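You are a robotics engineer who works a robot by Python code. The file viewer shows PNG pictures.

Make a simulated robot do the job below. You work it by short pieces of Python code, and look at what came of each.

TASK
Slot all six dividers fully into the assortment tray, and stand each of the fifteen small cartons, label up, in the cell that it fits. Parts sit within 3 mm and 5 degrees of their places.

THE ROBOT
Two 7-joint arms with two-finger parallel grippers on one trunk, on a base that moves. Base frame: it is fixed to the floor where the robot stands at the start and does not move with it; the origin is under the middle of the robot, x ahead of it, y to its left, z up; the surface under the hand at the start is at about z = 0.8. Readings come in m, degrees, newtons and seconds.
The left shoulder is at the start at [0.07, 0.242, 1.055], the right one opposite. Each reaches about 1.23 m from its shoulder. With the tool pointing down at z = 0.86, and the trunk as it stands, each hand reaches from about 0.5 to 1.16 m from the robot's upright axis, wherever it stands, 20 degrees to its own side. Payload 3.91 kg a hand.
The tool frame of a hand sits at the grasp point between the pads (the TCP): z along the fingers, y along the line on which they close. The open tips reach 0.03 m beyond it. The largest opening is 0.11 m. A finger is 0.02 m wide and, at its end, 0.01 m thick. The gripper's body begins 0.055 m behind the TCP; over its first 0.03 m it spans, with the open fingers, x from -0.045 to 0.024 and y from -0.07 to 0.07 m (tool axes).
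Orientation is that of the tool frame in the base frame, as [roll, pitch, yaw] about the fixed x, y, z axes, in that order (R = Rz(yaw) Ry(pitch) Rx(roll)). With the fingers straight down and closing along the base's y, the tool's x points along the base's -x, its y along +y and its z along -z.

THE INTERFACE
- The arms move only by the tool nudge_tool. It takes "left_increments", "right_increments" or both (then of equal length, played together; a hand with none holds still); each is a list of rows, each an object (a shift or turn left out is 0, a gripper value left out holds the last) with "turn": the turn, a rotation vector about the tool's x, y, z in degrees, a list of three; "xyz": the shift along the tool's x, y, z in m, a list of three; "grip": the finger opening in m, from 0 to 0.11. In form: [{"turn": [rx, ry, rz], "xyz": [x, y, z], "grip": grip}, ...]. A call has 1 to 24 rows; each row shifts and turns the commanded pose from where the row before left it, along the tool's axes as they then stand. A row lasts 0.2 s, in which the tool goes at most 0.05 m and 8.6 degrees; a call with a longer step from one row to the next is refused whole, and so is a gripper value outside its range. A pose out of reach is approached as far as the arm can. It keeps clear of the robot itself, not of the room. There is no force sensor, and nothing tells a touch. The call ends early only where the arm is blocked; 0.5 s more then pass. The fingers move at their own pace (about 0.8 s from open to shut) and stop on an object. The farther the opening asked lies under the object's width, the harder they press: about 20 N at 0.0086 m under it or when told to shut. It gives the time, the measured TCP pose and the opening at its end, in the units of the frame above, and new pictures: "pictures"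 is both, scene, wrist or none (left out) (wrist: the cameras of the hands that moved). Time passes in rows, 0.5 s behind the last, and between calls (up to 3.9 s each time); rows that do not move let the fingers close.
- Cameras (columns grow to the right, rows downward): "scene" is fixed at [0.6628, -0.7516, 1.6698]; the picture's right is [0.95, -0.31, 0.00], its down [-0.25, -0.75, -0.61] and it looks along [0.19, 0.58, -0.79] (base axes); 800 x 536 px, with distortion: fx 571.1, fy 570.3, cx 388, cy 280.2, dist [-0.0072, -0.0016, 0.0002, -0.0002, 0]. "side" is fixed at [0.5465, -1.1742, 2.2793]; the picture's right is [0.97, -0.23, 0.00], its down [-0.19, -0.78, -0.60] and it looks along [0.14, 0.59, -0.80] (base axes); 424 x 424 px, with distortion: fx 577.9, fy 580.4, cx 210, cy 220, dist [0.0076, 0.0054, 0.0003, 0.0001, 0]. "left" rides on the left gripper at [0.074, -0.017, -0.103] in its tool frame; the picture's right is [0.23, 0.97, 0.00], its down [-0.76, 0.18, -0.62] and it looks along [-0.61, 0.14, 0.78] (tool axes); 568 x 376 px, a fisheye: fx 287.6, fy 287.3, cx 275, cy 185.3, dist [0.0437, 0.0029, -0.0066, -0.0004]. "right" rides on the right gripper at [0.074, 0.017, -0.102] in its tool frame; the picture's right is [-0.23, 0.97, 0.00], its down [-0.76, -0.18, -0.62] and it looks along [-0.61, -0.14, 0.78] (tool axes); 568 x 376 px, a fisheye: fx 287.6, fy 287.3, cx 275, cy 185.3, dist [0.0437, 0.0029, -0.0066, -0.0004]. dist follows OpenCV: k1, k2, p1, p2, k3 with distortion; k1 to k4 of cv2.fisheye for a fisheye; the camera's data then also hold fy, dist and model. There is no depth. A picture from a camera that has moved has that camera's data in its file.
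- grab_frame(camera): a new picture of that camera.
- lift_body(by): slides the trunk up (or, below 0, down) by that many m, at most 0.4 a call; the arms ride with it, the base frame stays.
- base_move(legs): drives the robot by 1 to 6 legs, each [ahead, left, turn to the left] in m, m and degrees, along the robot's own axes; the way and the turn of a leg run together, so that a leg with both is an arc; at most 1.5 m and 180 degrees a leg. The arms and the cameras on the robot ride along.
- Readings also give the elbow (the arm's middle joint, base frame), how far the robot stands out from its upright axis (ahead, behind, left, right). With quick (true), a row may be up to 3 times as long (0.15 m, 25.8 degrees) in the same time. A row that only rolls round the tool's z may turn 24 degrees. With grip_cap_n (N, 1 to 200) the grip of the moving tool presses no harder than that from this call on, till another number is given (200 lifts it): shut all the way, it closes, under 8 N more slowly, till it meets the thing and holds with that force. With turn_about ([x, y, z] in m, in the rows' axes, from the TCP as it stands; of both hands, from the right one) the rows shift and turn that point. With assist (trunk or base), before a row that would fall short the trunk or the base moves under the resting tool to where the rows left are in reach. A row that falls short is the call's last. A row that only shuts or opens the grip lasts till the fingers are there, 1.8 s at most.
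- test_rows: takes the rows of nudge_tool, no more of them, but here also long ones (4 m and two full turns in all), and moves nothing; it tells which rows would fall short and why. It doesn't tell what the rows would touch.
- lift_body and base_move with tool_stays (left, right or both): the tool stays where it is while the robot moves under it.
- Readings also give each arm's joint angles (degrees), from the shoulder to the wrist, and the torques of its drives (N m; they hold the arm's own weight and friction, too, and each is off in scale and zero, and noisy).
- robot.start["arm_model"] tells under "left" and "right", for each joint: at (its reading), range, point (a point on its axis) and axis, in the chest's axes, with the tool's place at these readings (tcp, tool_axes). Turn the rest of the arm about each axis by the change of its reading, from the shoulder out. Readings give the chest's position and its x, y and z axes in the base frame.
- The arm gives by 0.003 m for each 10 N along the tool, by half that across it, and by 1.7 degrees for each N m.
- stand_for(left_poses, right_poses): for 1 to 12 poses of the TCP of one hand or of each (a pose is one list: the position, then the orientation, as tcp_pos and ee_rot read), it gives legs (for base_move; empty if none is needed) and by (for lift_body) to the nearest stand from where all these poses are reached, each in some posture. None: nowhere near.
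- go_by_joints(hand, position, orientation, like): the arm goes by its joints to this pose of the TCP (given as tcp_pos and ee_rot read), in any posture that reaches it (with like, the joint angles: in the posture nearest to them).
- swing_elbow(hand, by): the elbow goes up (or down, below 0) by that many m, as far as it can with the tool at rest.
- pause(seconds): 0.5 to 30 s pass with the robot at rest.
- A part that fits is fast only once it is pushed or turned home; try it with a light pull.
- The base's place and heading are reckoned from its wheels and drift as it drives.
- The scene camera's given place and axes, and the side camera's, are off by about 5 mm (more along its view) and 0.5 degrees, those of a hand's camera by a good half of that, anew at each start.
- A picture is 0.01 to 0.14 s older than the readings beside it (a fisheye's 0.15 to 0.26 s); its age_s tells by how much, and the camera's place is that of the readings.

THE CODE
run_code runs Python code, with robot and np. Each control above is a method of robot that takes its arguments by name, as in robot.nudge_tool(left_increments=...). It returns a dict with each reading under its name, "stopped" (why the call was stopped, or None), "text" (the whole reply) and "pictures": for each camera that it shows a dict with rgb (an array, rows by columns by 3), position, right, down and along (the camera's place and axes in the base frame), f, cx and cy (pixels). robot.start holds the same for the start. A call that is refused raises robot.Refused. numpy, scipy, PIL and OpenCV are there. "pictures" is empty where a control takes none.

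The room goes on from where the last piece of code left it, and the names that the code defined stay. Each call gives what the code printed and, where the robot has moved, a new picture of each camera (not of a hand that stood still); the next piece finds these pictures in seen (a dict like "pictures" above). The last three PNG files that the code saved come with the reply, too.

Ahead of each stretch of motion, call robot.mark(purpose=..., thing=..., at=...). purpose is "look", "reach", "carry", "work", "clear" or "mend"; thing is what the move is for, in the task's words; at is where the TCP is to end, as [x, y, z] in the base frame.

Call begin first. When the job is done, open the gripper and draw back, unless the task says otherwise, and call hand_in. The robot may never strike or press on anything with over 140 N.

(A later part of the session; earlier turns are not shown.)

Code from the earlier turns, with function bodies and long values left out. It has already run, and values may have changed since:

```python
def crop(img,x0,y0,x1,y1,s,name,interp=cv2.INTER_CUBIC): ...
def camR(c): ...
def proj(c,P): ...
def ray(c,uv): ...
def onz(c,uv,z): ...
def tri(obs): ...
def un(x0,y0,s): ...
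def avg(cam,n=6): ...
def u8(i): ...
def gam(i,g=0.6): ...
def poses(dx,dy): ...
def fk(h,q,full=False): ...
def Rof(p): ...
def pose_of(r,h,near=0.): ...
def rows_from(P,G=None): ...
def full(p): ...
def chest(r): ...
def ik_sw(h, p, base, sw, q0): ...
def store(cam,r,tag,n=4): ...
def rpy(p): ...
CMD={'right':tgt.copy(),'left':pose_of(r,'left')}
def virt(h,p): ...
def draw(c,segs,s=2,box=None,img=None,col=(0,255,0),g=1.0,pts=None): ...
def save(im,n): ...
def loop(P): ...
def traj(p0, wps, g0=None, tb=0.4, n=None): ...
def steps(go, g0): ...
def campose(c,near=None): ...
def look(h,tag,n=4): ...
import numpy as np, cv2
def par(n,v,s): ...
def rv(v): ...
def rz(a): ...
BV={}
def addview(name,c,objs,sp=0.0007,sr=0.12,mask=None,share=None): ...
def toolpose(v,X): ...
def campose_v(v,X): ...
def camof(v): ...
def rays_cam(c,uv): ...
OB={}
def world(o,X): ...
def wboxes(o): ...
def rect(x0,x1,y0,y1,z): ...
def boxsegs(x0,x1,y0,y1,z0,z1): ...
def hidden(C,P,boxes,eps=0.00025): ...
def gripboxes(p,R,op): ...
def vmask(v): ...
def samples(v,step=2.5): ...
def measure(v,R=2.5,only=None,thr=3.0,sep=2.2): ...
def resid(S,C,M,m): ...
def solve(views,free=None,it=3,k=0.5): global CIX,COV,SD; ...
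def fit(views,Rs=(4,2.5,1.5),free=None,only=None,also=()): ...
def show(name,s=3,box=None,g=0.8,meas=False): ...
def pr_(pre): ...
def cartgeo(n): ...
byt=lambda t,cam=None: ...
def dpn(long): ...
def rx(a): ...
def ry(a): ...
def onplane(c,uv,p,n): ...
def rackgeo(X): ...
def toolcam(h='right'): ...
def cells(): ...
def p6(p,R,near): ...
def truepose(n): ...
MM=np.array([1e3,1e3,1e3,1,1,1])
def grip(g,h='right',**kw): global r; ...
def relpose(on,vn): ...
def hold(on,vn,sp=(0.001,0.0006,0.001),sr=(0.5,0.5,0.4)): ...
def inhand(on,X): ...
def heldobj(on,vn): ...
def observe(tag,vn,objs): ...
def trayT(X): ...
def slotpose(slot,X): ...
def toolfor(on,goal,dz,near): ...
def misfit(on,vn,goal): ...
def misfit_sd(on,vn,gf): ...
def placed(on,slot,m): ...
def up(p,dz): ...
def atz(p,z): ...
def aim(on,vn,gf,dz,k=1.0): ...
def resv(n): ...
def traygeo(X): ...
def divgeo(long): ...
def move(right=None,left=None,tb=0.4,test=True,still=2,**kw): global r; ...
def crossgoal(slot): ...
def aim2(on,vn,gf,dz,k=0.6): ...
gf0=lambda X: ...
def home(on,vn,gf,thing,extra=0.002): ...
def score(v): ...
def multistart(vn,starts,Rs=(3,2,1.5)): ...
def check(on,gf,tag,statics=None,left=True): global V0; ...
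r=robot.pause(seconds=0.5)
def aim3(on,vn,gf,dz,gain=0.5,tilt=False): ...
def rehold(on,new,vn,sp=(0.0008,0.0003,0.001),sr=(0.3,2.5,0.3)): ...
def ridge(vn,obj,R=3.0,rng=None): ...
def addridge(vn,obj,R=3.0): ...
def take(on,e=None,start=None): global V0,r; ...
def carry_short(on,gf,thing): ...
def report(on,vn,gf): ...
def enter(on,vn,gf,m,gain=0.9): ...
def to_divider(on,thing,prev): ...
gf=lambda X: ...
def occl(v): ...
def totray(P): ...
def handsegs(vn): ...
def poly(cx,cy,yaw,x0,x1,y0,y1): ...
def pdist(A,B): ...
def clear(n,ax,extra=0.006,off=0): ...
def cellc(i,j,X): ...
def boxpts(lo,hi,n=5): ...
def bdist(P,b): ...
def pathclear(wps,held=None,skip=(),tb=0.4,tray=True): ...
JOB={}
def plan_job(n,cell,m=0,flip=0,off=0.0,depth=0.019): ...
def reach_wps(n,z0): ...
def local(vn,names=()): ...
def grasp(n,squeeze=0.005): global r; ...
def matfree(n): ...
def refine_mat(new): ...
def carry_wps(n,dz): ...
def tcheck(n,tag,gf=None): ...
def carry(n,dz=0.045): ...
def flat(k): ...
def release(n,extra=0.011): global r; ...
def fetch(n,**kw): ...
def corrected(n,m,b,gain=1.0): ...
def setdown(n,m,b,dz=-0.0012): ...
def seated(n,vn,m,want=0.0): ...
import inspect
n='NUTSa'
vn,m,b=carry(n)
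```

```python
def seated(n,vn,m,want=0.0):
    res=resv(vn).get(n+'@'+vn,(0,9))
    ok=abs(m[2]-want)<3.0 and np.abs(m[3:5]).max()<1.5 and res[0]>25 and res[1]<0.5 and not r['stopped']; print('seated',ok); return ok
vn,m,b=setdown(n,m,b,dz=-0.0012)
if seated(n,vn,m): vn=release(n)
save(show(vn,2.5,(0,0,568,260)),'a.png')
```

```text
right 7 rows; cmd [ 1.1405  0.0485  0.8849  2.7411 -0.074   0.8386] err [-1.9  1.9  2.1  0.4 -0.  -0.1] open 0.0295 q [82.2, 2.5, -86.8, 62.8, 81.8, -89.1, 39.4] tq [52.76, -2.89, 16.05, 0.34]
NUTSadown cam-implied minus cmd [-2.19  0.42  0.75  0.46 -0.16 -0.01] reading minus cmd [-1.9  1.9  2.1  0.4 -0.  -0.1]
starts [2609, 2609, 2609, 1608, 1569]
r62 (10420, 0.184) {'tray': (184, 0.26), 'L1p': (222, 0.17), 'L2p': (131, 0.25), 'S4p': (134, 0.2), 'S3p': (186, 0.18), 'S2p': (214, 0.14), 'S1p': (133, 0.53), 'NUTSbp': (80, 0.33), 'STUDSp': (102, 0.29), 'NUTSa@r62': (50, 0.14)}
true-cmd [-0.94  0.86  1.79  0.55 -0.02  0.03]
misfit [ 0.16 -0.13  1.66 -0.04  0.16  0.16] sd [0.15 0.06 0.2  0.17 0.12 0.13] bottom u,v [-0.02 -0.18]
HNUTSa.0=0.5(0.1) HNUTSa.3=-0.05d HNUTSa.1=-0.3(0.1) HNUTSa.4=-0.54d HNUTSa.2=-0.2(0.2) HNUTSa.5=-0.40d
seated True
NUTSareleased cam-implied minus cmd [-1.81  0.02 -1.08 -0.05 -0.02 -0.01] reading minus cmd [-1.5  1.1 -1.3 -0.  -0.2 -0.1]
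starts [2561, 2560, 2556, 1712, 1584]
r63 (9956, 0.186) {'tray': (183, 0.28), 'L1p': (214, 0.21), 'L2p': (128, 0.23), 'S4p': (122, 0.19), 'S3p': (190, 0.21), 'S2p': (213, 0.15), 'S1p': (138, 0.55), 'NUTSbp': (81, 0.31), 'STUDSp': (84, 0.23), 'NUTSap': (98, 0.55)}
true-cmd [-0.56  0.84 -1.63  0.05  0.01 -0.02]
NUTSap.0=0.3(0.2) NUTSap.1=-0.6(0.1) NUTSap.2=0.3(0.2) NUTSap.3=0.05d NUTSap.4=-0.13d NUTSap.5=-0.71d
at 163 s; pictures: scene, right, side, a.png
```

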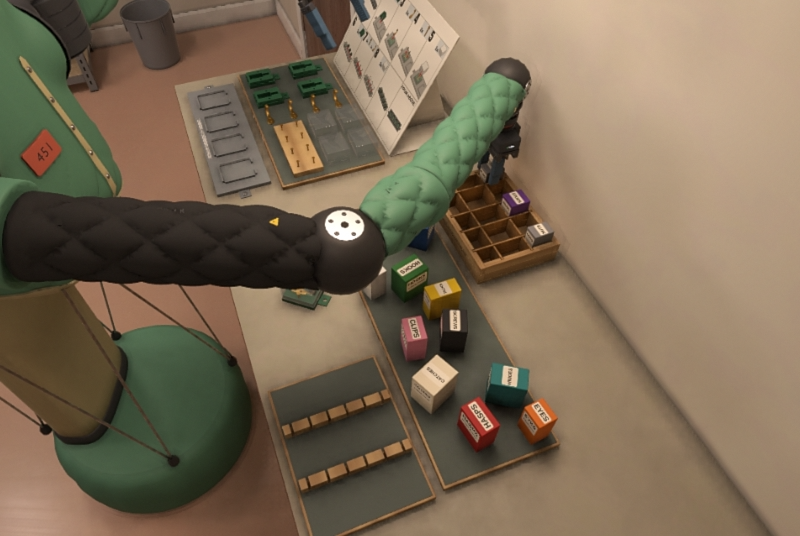

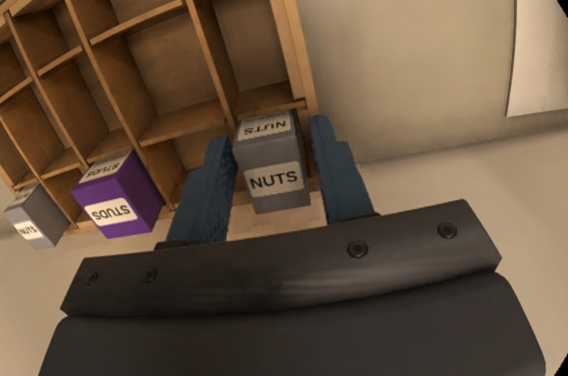

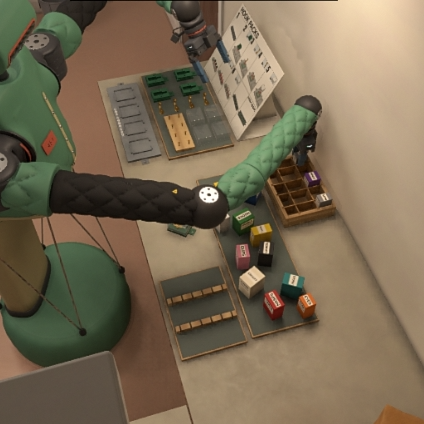

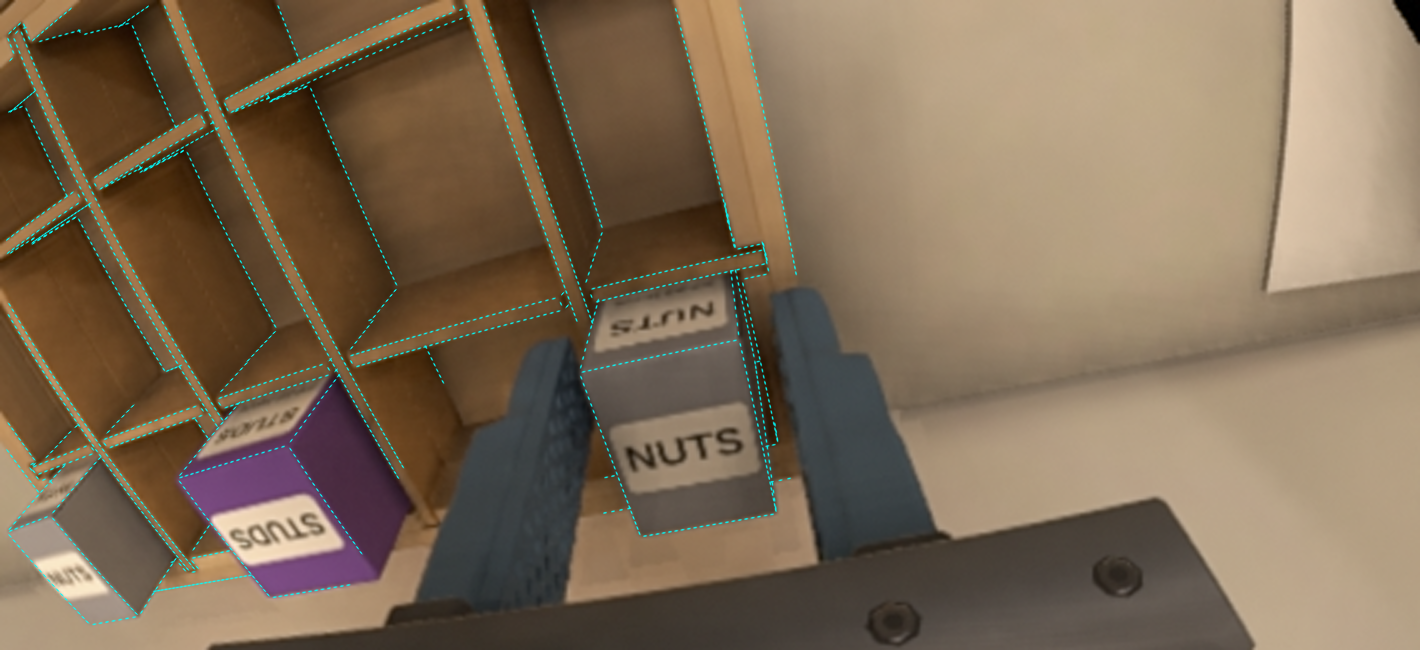

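```python
n='TACKSb'; vg=fetch(n)
vn,m,b=carry(n)
save(show(vn,2.5,(0,0,568,260)),'a.png')
```

```text
clearances {'NUTSap': 4.6, 'tray': 6.6, 'TACKSb': 6.8, 'SCREWS': 9.2, 'wall': 9.8}
right 14 rows; cmd [ 0.9311 -0.2168  0.8867  3.0933  0.      0.    ] err [-3.1 -0.   0.4  0.1  0.1 -0.2] open 0.0436 q [78.8, 39.3, -84.9, 102.4, 80.6, -89.4, 41.9] tq [46.98, 0.89, 20.52, 0.42]
TACKSb width 0.0293 opening 0.0297 None
gripTACKSb cam-implied minus cmd [-0.62  0.47  0.5   0.17 -0.07 -0.01] reading minus cmd [-2.   0.7  0.7  0.2 -0.1  0. ]
in hand [-1.4004 -0.8729 11.3969] [-179.928    -0.0176 -179.7995]
(1222, 0.391) {'TACKSa': (36, 0.4), 'KNOBS': (131, 0.25), 'HOOKS': (199, 0.55), 'SCREWS': (114, 0.39), 'CLIPS': (139, 0.43), 'CATCHES': (103, 0.33), 'HINGES': (140, 0.37), 'EYES': (46, 0.38), 'tray': (137, 0.47), 'NUTSap': (35, 0.93), 'TACKSb@r64': (117, 0.19)}
HTACKSb.0=-0.3(0.1) HTACKSb.3=-0.16d HTACKSb.1=-0.2(0.1) HTACKSb.4=-0.09d HTACKSb.2=-0.3(0.2) HTACKSb.5=0.47d
true-cmd [-1.45  0.8   0.39  0.2  -0.07 -0.02]
in hand [-1.7318 -0.1546 11.0524]
clearances {'tray': 5.1, 'NUTSbp': 7.0}
right 12 rows; cmd [ 1.1018 -0.1458  0.9292  4.0109 -0.1632  0.0644] err [ 0.8  2.  -0.1  0.2 -0.1  0.2] open 0.0297 q [84.4, 20.2, -85.2, 75.1, 83.8, -91.3, 32.7] tq [56.88, -1.36, 19.76, -0.07]
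TACKSbhover cam-implied minus cmd [-0.46  1.82 -2.22  0.2   0.03  0.19] reading minus cmd [ 0.8  2.  -0.1  0.2 -0.1  0.2]
starts [2937, 2925, 2918, 2191, 1718]
r65 (11366, 0.208) {'tray': (257, 0.24), 'L1p': (137, 0.14), 'L2p': (296, 0.14), 'S3p': (182, 0.19), 'S2p': (128, 0.16), 'S1p': (175, 0.6), 'STUDSp': (84, 0.2), 'NUTSap': (82, 0.39), 'TACKSb@r65': (106, 0.2)}
true-cmd [ 0.45  1.58 -1.    0.34  0.09  0.09]
misfit [ 0.3   1.13 43.99  0.1   0.15  0.24] sd [0.09 0.08 0.15 0.09 0.08 0.09] bottom u,v [0.13 1.24]
HTACKSb.0=-0.3(0.1) HTACKSb.3=-0.17d HTACKSb.1=-0.1(0.0) HTACKSb.4=-0.02d HTACKSb.2=-0.3(0.1) HTACKSb.5=0.59d
at 171 s; pictures: scene, right, side, g.png, a.png
```

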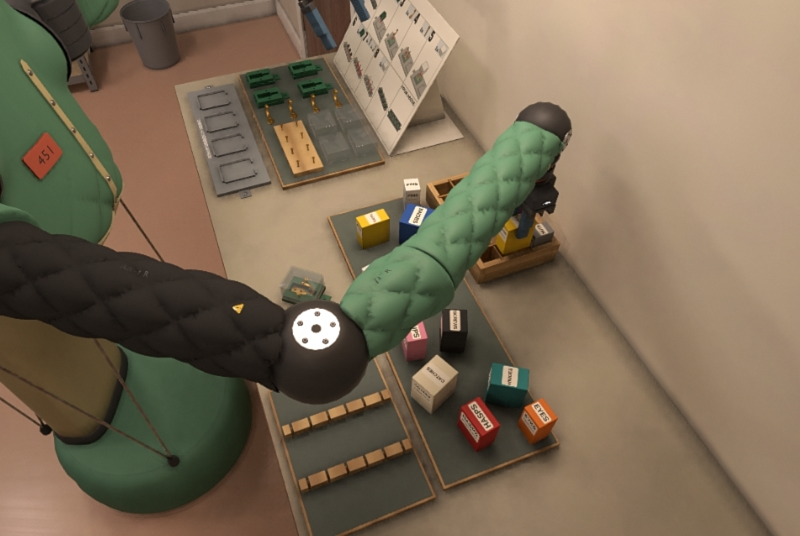

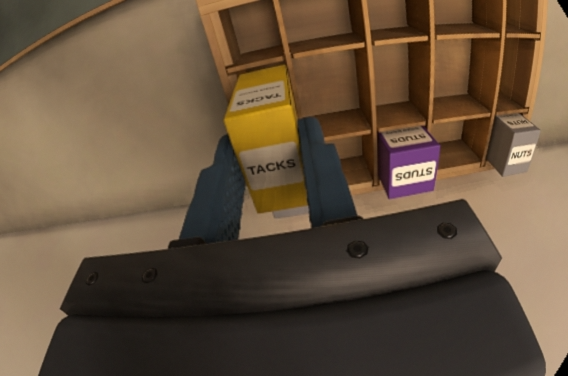

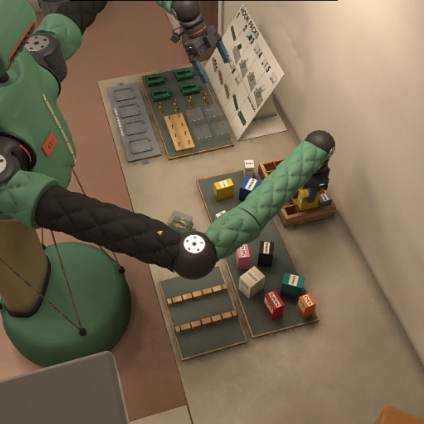

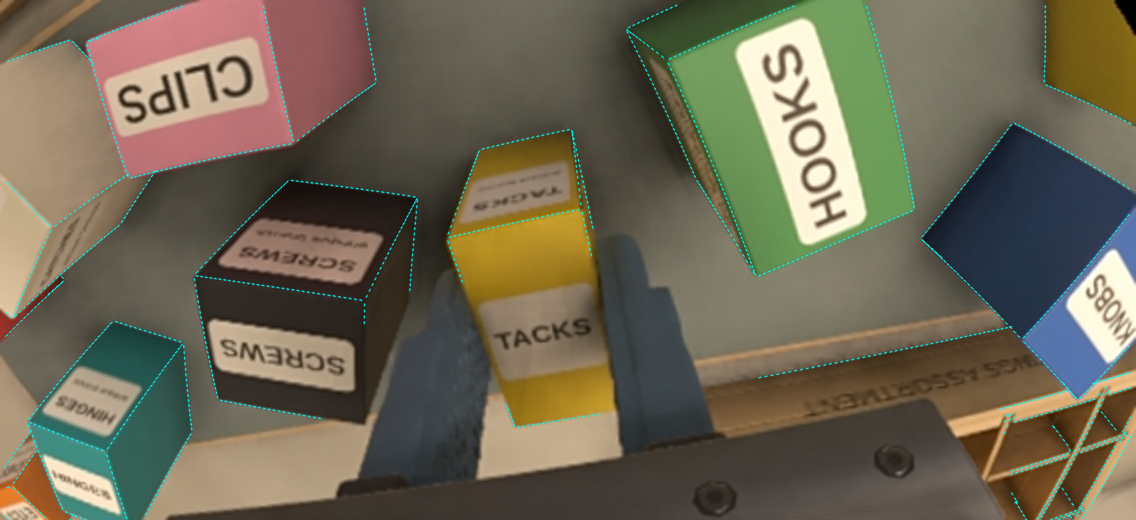

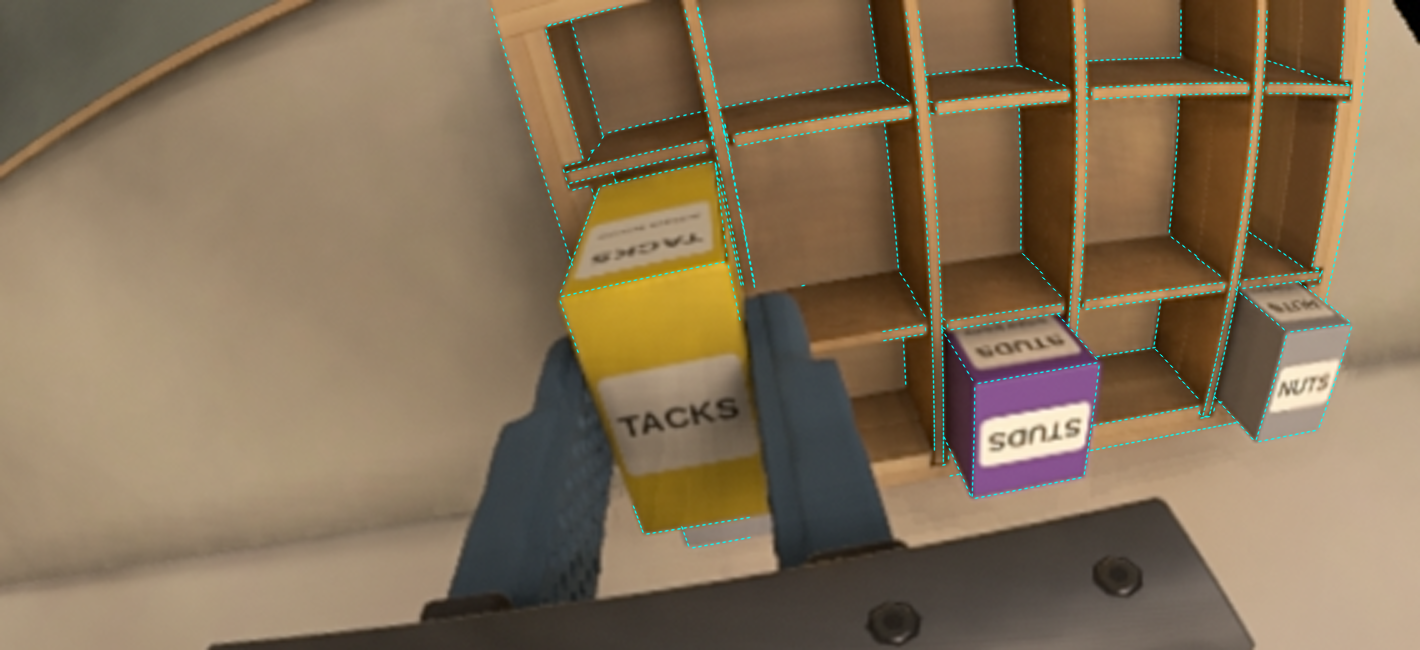

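```python
vn,m,b=setdown(n,m,b,dz=-0.0010)
if seated(n,vn,m): vn=release(n)
save(show(vn,2.5,(0,0,568,260)),'a.png')
```

```text
right 7 rows; cmd [ 1.1022 -0.1467  0.8842  4.0109 -0.1632  0.0644] err [-1.3 -0.6  1.8  0.2 -0.  -0.1] open 0.0297 q [81.7, 20.1, -85.7, 74.5, 81.6, -89.0, 32.4] tq [54.58, -0.53, 18.28, 1.22]
TACKSbdown cam-implied minus cmd [-0.88  0.14  0.89  0.27 -0.   -0.05] reading minus cmd [-1.3 -0.6  1.8  0.2 -0.  -0.1]
starts [3030, 3028, 3027, 2486, 1683]
r66 (11424, 0.22) {'tray': (199, 0.26), 'L1p': (156, 0.23), 'L2p': (345, 0.16), 'S3p': (212, 0.22), 'S2p': (158, 0.25), 'S1p': (210, 0.7), 'STUDSp': (51, 0.27), 'NUTSap': (69, 0.47), 'TACKSb@r66': (84, 0.31)}
true-cmd [-0.05  0.27  1.71  0.34  0.15  0.2 ]
misfit [ 0.06 -0.99  1.87  0.18  0.26  0.26] sd [0.07 0.05 0.12 0.08 0.07 0.08] bottom u,v [-0.23 -0.78]
HTACKSb.0=-0.3(0.1) HTACKSb.3=-0.19d HTACKSb.1=-0.1(0.0) HTACKSb.4=-0.03d HTACKSb.2=-0.5(0.1) HTACKSb.5=0.57d
seated True
TACKSbreleased cam-implied minus cmd [-0.39  0.66 -1.35  0.18 -0.03  0.07] reading minus cmd [-1.4  1.   0.1  0.2 -0.   0. ]
starts [3078, 3077, 1845, 1770, 1181]
r67 (10228, 0.223) {'tray': (197, 0.28), 'L1p': (146, 0.21), 'L2p': (349, 0.15), 'S4p': (34, 0.22), 'S3p': (186, 0.21), 'S2p': (162, 0.22), 'S1p': (212, 0.71), 'NUTSbp': (27, 0.17), 'STUDSp': (49, 0.23), 'NUTSap': (64, 0.38), 'TACKSbp': (68, 0.32)}
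true-cmd [-0.2   0.17 -1.78  0.3   0.08  0.04]
TACKSbp.0=-0.3(0.2) TACKSbp.1=0.3(0.1) TACKSbp.2=0.4(0.3) TACKSbp.3=0.05d TACKSbp.4=-0.29d TACKSbp.5=-0.59d
at 173 s; pictures: scene, right, side, a.png
```

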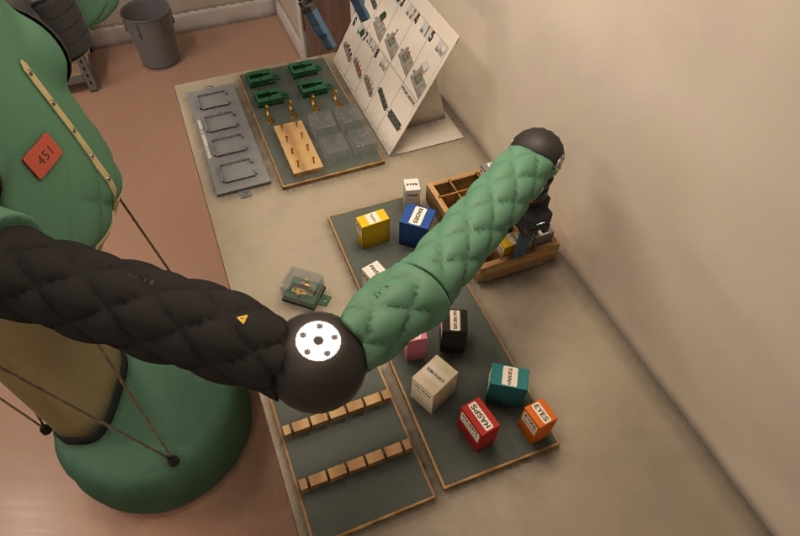

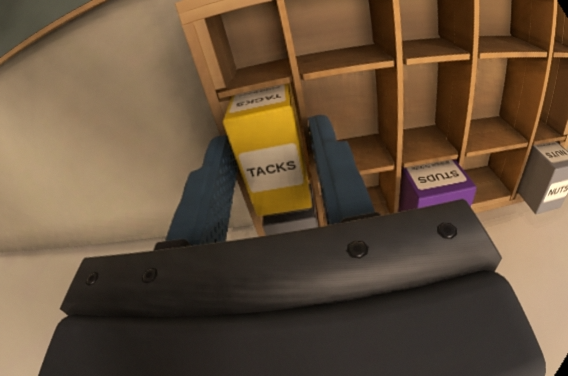

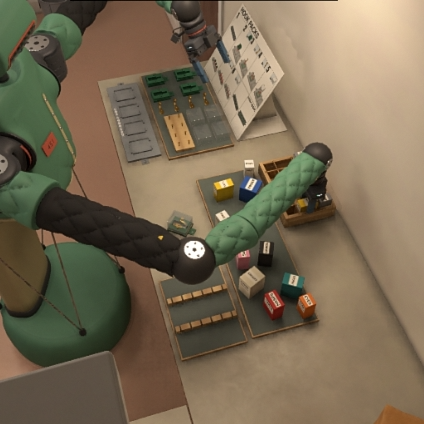

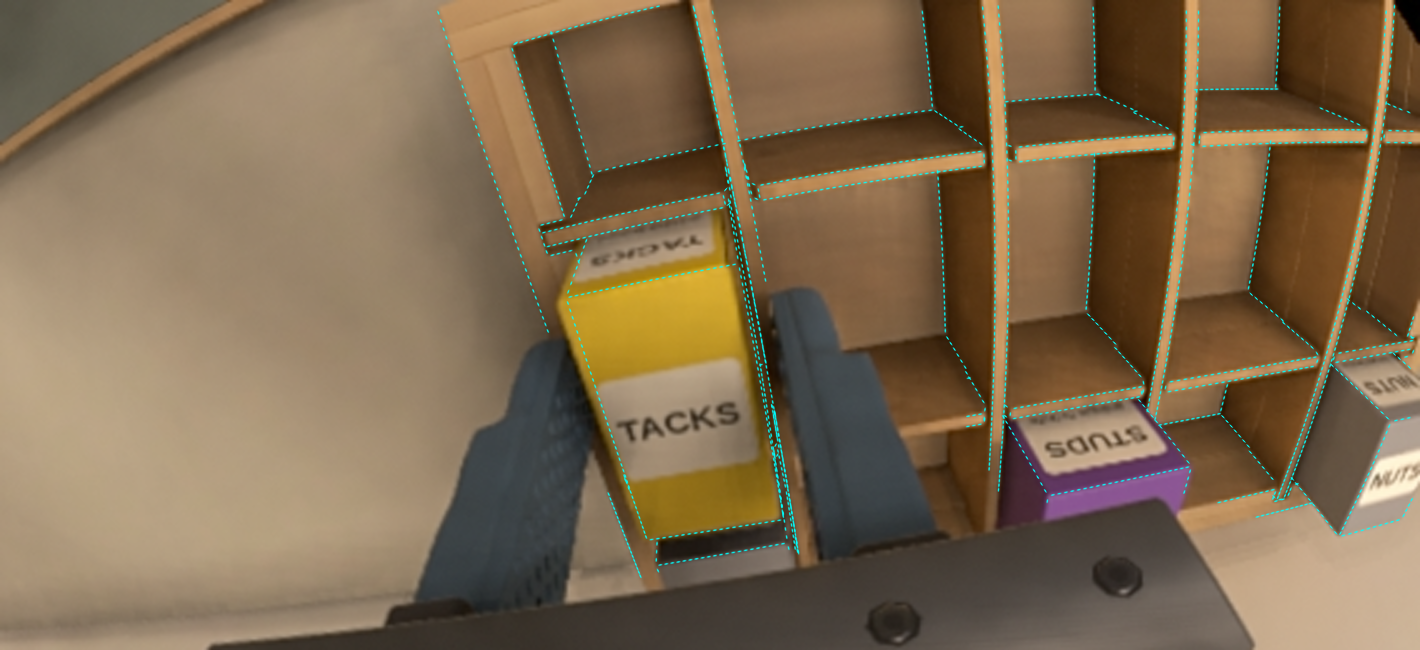

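```python
n='HINGES'; vg=fetch(n)
vn,m,b=carry(n)
save(show(vn,2.5,(0,0,568,260)),'a.png')
```

```text
clearances {'TACKSbp': 3.0, 'tray': 6.0, 'HINGES': 6.5}
right 13 rows; cmd [  0.9679  -0.4079   0.8867 -29.8854   0.       0.    ] err [-0.4  1.9 -0.1  0.1  0.  -0.1] open 0.0518 q [78.5, 46.0, -83.0, 88.5, 81.8, -88.1, 54.4] tq [47.48, 4.1, 20.15, 1.1]
HINGES width 0.0371 opening 0.0375 None
gripHINGES cam-implied minus cmd [-0.15  1.25 -0.54  0.14 -0.05  0.01] reading minus cmd [-0.3  1.9 -0.5  0.1 -0.1  0. ]
in hand [-0.9106 -1.0339 10.3191] [ 179.6929    0.1849 -179.9511]
(361, 0.283) {'HASPS': (223, 0.38), 'HINGES@r68': (119, 0.13)}
HHINGES.0=0.2(0.1) HHINGES.3=0.21d HHINGES.1=-0.0(0.1) HHINGES.4=-0.00d HHINGES.2=-0.6(0.2) HHINGES.5=0.38d
true-cmd [-0.41  1.24 -0.65  0.07  0.33  0.09]
in hand [-0.752  -0.0483  9.7106]
clearances {'tray': 5.1, 'STUDSp': 6.6}
right 17 rows; cmd [ 1.0971 -0.0542  0.9279  3.9049  0.2127  0.1882] err [-1.5  1.9 -2.4 -0.1 -0.1 -0.3] open 0.0375 q [83.5, 14.7, -84.8, 76.1, 82.8, -91.4, 39.5] tq [55.9, -0.97, 20.13, 0.72]
HINGEShover cam-implied minus cmd [-2.07  1.21 -1.51 -0.04 -0.07 -0.12] reading minus cmd [-1.5  1.9 -2.4 -0.1 -0.1 -0.3]
starts [2908, 2908, 2901, 2901, 1654]
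r69 (10506, 0.232) {'tray': (322, 0.21), 'L1p': (62, 0.16), 'L2p': (317, 0.11), 'S4p': (127, 0.29), 'S3p': (72, 0.18), 'S1p': (184, 0.59), 'NUTSap': (75, 0.3), 'TACKSbp': (82, 0.38), 'HINGES@r69': (118, 0.18)}
true-cmd [-0.78  1.52 -1.7   0.07  0.01 -0.27]
misfit [-0.85  1.05 43.29  0.09 -0.21  0.09] sd [0.09 0.08 0.12 0.14 0.08 0.1 ] bottom u,v [-0.61  1.15]
HHINGES.0=0.1(0.1) HHINGES.3=0.13d HHINGES.1=-0.1(0.0) HHINGES.4=0.05d HHINGES.2=-0.6(0.1) HHINGES.5=0.36d
at 181 s; pictures: scene, right, side, g.png, a.png
```

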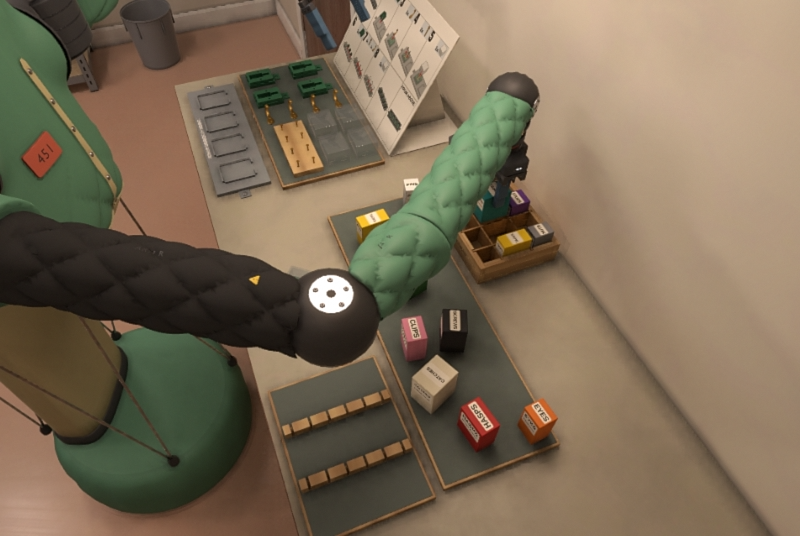

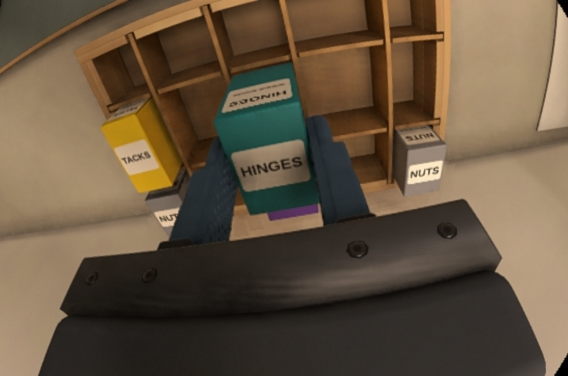

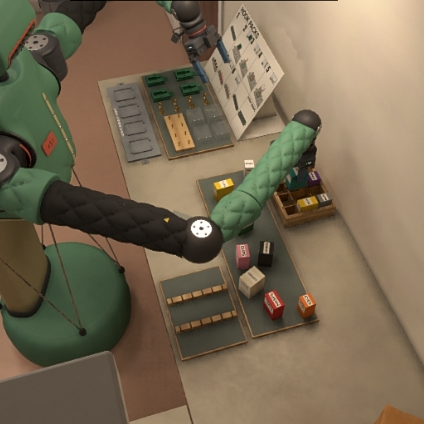

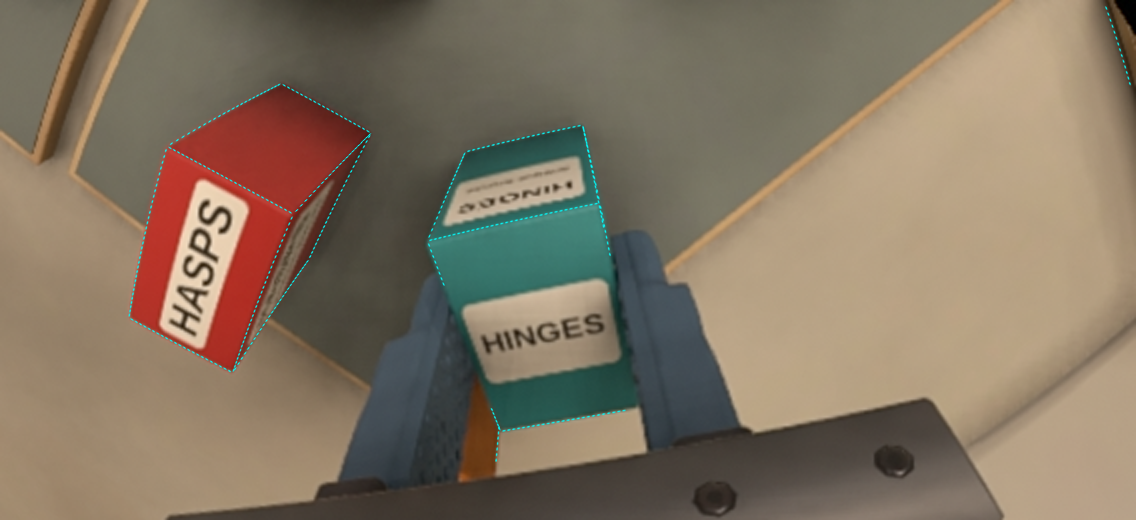

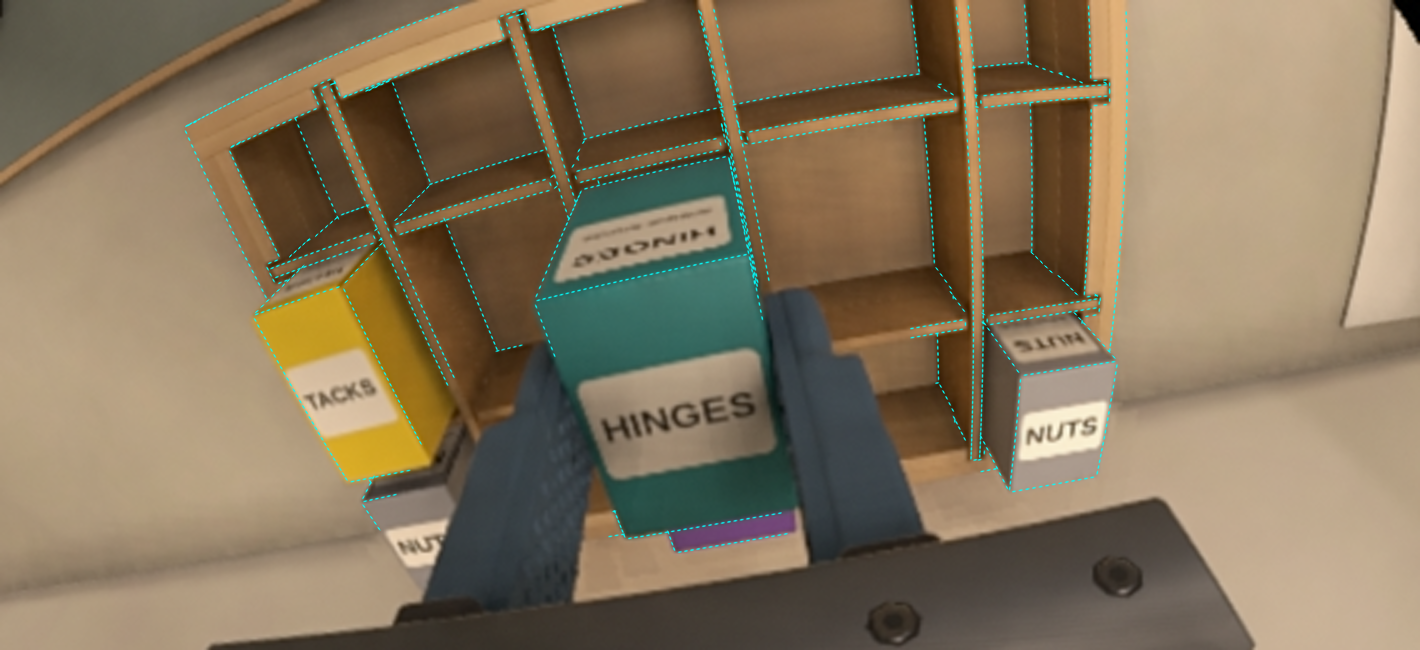

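```python
vn,m,b=setdown(n,m,b,dz=-0.0010)
if seated(n,vn,m): vn=release(n)
pr_('S1p')
vs=['r62','r63','r65','r66','r69',vn]
print(fit(vs,(2.5,1.5,1.5),free=list(OB['S1p']['pn'])))
pr_('S1p'); print([resv(v).get('S1p') for v in vs])
save(show(vn,2.5,(0,0,568,260)),'a.png')
```

```text
right 7 rows; cmd [ 1.0978 -0.0549  0.8836  3.9049  0.2127  0.1882] err [-1.2  1.1 -0.3 -0.1 -0.1 -0.2] open 0.0375 q [81.0, 14.3, -85.5, 75.0, 80.8, -89.5, 38.8] tq [55.54, -2.01, 19.72, 1.28]
HINGESdown cam-implied minus cmd [-0.43  2.05  0.59  0.   -0.1  -0.06] reading minus cmd [-1.2  1.1 -0.3 -0.1 -0.1 -0.2]
starts [2869, 2869, 1721, 1606, 1593]
r70 (10742, 0.24) {'tray': (383, 0.2), 'L1p': (68, 0.15), 'L2p': (393, 0.15), 'S4p': (130, 0.25), 'S3p': (84, 0.16), 'S1p': (207, 0.76), 'STUDSp': (30, 0.69), 'NUTSap': (40, 0.27), 'TACKSbp': (110, 0.56), 'HINGES@r70': (90, 0.27)}
true-cmd [-0.03  1.46  2.12  0.12 -0.07 -0.08]
misfit [ 0.37  0.21  3.09  0.01 -0.03  0.17] sd [0.07 0.05 0.11 0.13 0.07 0.09] bottom u,v [0.4  0.22]
HHINGES.0=0.2(0.1) HHINGES.3=0.13d HHINGES.1=-0.0(0.0) HHINGES.4=0.05d HHINGES.2=-0.9(0.1) HHINGES.5=0.33d
seated False
S1p.0=0.5 S1p.1=0.3 S1p.2=0.1 S1p.3=0.20d S1p.4=0.04d S1p.5=-0.07d
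Traceback (most recent call last):
  File "code89", line 5, in <module>
    print(fit(vs,(2.5,1.5,1.5),free=list(OB['S1p']['pn'])))
          ~~~^^^^^^^^^^^^^^^^^^^^^^^^^^^^^^^^^^^^^^^^^^^^^
TypeError: 'list' object is not callable
at 183 s; pictures: scene, right, side
```

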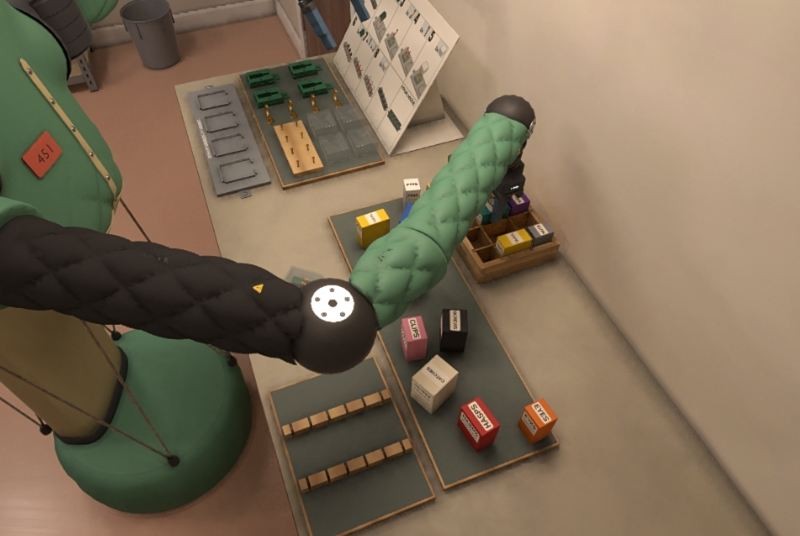

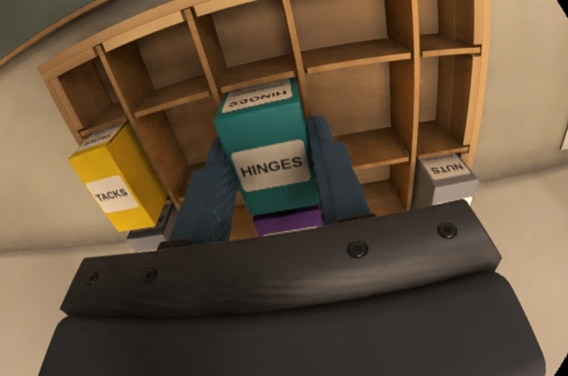

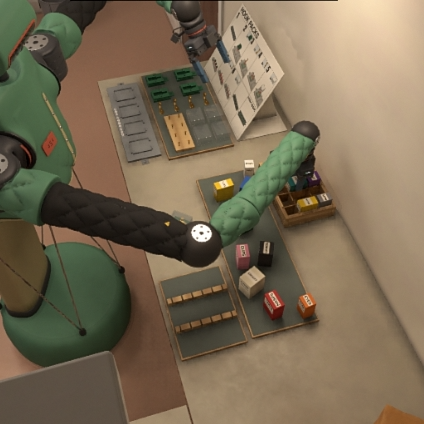

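```python
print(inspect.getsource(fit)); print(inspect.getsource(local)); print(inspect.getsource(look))
print({k:(v.get('age_s') if isinstance(v,dict) else v) for k,v in seen.items()})
print(np.round((pose_of(r,'right',CMD['right'][3])-CMD['right'])*MM,1))
```

```text
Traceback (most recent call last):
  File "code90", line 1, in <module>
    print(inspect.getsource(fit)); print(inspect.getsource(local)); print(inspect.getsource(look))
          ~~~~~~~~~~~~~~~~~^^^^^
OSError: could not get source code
at 183 s; pictures: none, as the robot has not moved
```

```python
print(type(local(vn,['S1p'])), type(vs))
print({k:v.get('age_s') for k,v in seen.items()})
print(np.round((pose_of(r,'right',CMD['right'][3])-CMD['right'])*MM,1))
vn,m,b=tcheck(n,n+'down2')
save(show(vn,2.5,(0,0,568,260)),'a.png')
```

```text
<class 'function'> <class 'list'>
{'scene': 0.08, 'right': 0.241, 'left': 0.218, 'side': 0.087}
[-1.2  1.1 -0.3 -0.1 -0.1 -0.2]
HINGESdown2 cam-implied minus cmd [-0.43  2.05  0.59  0.   -0.1  -0.06] reading minus cmd [-1.2  1.1 -0.3 -0.1 -0.1 -0.2]
starts [2872, 2872, 1697, 1679, 1602]
r71 (10931, 0.245) {'tray': (381, 0.19), 'L1p': (68, 0.15), 'L2p': (389, 0.14), 'S4p': (129, 0.24), 'S3p': (84, 0.16), 'S1p': (207, 0.75), 'STUDSp': (31, 0.46), 'NUTSap': (41, 0.29), 'TACKSbp': (109, 0.52), 'HINGES@r71': (90, 0.19)}
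true-cmd [-0.04  1.45  2.12  0.12 -0.07 -0.09]
misfit [ 0.31  0.24  3.25  0.01 -0.03  0.2 ] sd [0.06 0.05 0.1  0.13 0.07 0.08] bottom u,v [0.34 0.26]
HHINGES.0=0.3(0.1) HHINGES.3=0.13d HHINGES.1=0.0(0.0) HHINGES.4=0.06d HHINGES.2=-1.0(0.1) HHINGES.5=0.30d
at 183 s; pictures: a.png
```

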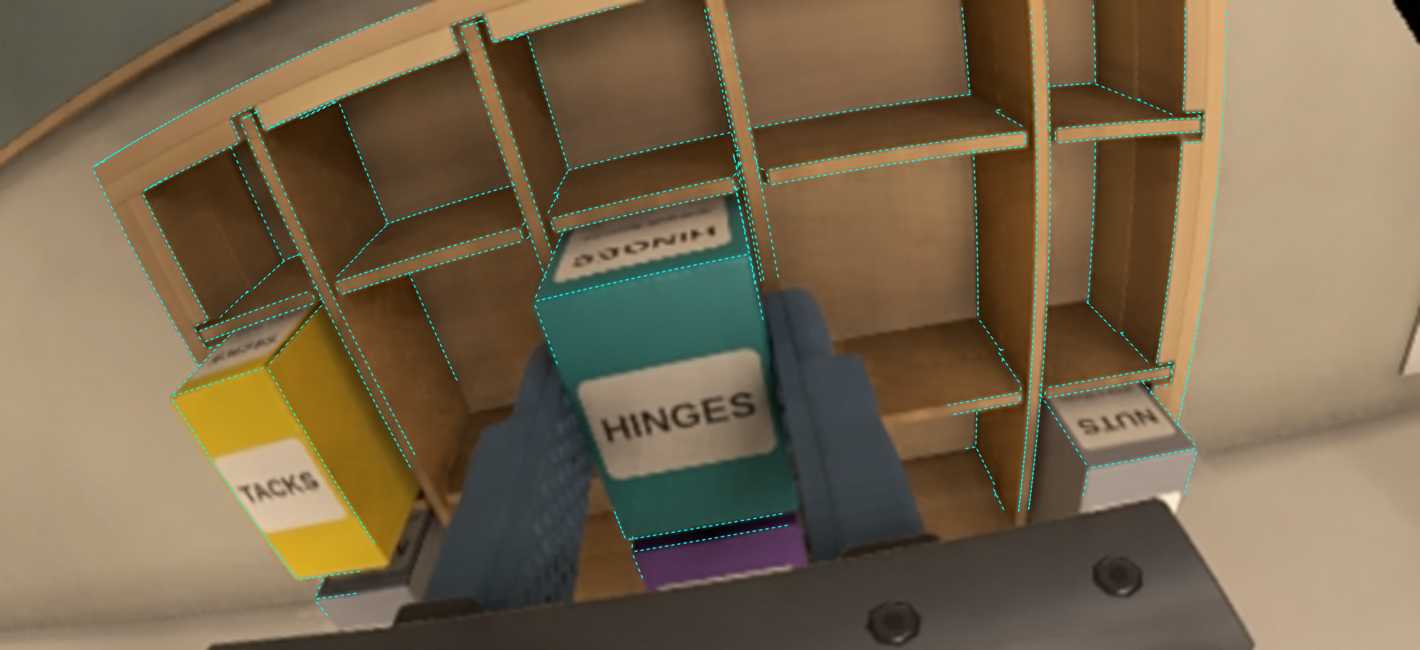

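```python
vn=release(n)
vv=['r62','r63','r65','r66','r69',vn]
print(fit(vv,(2.5,1.5,1.5),free=lambda k:k.startswith('S1p.')))
pr_('S1p'); print([resv(v).get('S1p') for v in vv])
save(show(vn,2.5,(0,0,568,260)),'a.png')
```

```text
HINGESreleased cam-implied minus cmd [-0.28  0.8  -0.51 -0.02 -0.21 -0.02] reading minus cmd [-1.9  0.9 -0.7  0.1 -0.1  0. ]
starts [2916, 2916, 2899, 1800, 1637]
r72 (10661, 0.241) {'tray': (387, 0.18), 'L1p': (61, 0.22), 'L2p': (394, 0.16), 'S4p': (126, 0.29), 'S3p': (86, 0.17), 'S2p': (31, 0.08), 'S1p': (190, 0.8), 'STUDSp': (32, 0.26), 'NUTSap': (37, 0.37), 'TACKSbp': (101, 0.43), 'HINGESp': (113, 0.23)}
true-cmd [-0.06  1.18 -1.08  0.11 -0.12 -0.06]
HINGESp.0=0.4(0.2) HINGESp.1=-0.1(0.1) HINGESp.2=0.7(0.2) HINGESp.3=0.08d HINGESp.4=-0.22d HINGESp.5=0.45d
(8882, 0.202)
S1p.0=0.3(0.1) S1p.1=0.1(0.0) S1p.2=-0.1(0.1) S1p.3=-0.09d S1p.4=-0.08d S1p.5=-0.26d
[(134, 0.11), (139, 0.14), (181, 0.13), (214, 0.16), (184, 0.12), (193, 0.16)]
at 184 s; pictures: scene, right, side, a.png
```

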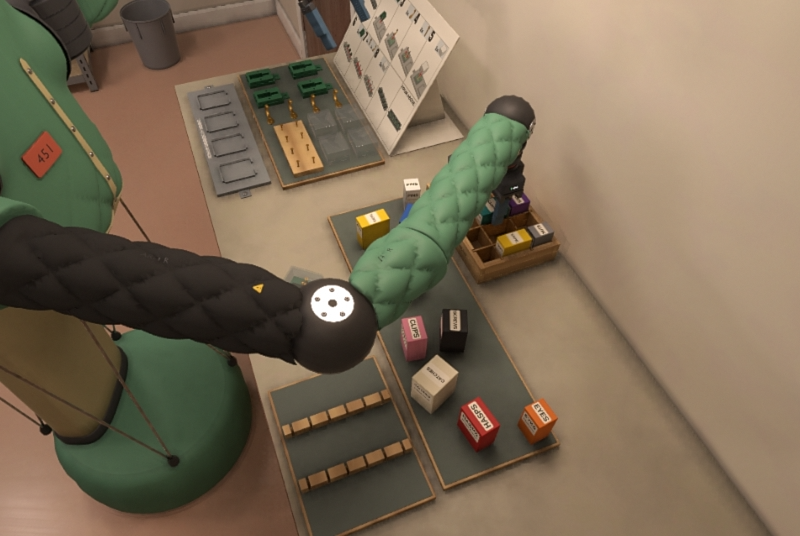

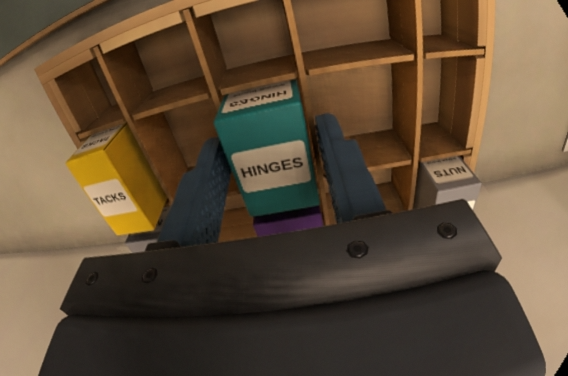

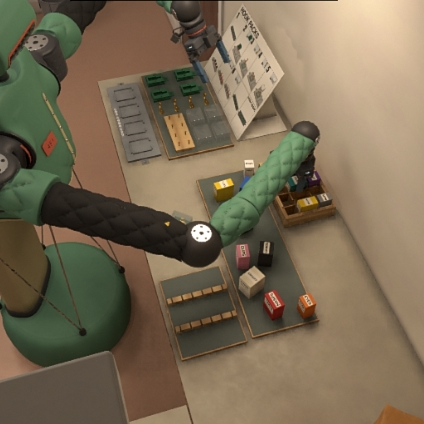

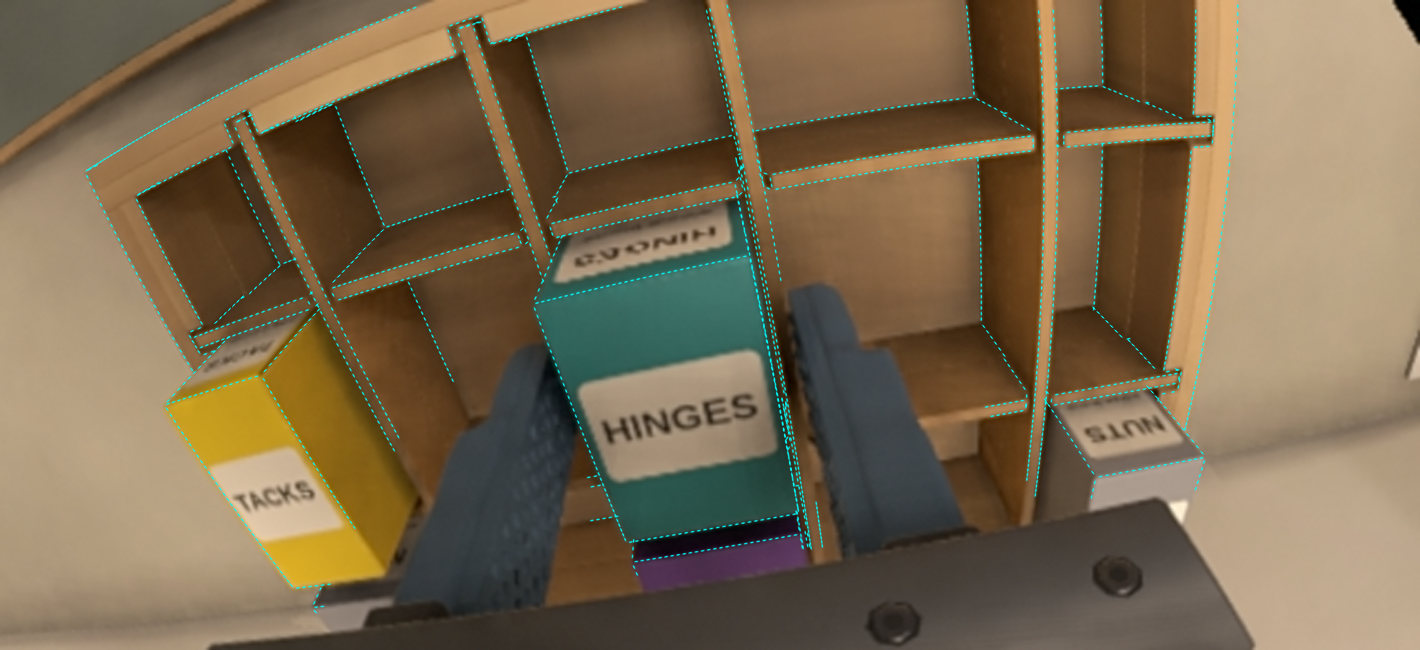

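```python
def seated(n,vn,m,want=0.0):
    res=resv(vn).get(n+'@'+vn,(0,9)); ez=(pose_of(r,'right',CMD['right'][3])-CMD['right'])[2]*1e3
    ok=abs(m[2]-want)<3.6 and np.abs(m[3:5]).max()<1.5 and res[0]>25 and res[1]<0.5 and not r['stopped'] and ez<3.5; print('seated',ok); return ok
n='TACKSa'; vg=fetch(n)
vn,m,b=carry(n)
save(show(vn,2.5,(0,0,568,260)),'a.png')
```

```text
clearances {'HINGESp': 4.4, 'tray': 5.4, 'TACKSa': 7.0}
right 12 rows; cmd [ 0.8648 -0.0173  0.8867  6.6099  0.      0.    ] err [-1.3  2.1 -0.1 -0.1  0.1  0.1] open 0.0436 q [78.7, 26.6, -87.0, 111.7, 79.6, -91.6, 60.5] tq [45.73, -1.03, 19.6, 1.49]
TACKSa width 0.0293 opening 0.0299 None
gripTACKSa cam-implied minus cmd [-1.39  1.48 -1.17 -0.08 -0.01  0.34] reading minus cmd [-0.8  1.3  0.2 -0.1  0.1  0.2]
in hand [-1.1086 -1.7304 11.0592] [ 179.8886    0.2153 -179.9653]
(512, 0.281) {'PINSb': (137, 0.51), 'HOOKS': (170, 0.22), 'SCREWS': (69, 0.23), 'TACKSa@r73': (111, 0.22)}
HTACKSa.0=0.8(0.1) HTACKSa.3=0.15d HTACKSa.1=-0.0(0.1) HTACKSa.4=-0.45d HTACKSa.2=-1.1(0.2) HTACKSa.5=0.11d
true-cmd [-1.27  1.56  0.07  0.04  0.12  0.21]
in hand [-0.3204 -0.0576 10.0123]
clearances {'tray': 5.1, 'NUTSap': 5.7}
right 14 rows; cmd [1.0915 0.0456 0.9282 3.6013 0.1217 0.6641] err [-0.4  2.5  1.3  0.1 -0.   0.1] open 0.0299 q [84.1, 7.2, -85.0, 74.2, 83.4, -92.6, 45.1] tq [55.31, -2.84, 19.51, 0.29]
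TACKSahover cam-implied minus cmd [-0.71  2.93  0.03  0.31 -0.07  0.17] reading minus cmd [-0.4  2.5  1.3  0.1 -0.   0.1]
starts [2846, 2846, 2845, 2329, 1725]
r74 (10956, 0.2) {'tray': (287, 0.18), 'L1p': (28, 0.14), 'L2p': (225, 0.17), 'S4p': (112, 0.21), 'S3p': (53, 0.1), 'S2p': (128, 0.14), 'S1p': (70, 0.08), 'NUTSbp': (65, 0.37), 'STUDSp': (31, 0.22), 'TACKSbp': (84, 0.43), 'HINGESp': (90, 0.56), 'TACKSa@r74': (94, 0.24)}
true-cmd [-0.88  1.88 -0.6   0.35 -0.06  0.19]
misfit [-0.89  1.41 44.14 -0.05  0.29  0.32] sd [0.1  0.07 0.16 0.09 0.08 0.11] bottom u,v [-1.22  1.36]
HTACKSa.0=0.7(0.1) HTACKSa.3=0.11d HTACKSa.1=-0.1(0.1) HTACKSa.4=-0.35d HTACKSa.2=-0.8(0.1) HTACKSa.5=0.11d
at 192 s; pictures: scene, right, side, g.png, a.png
```

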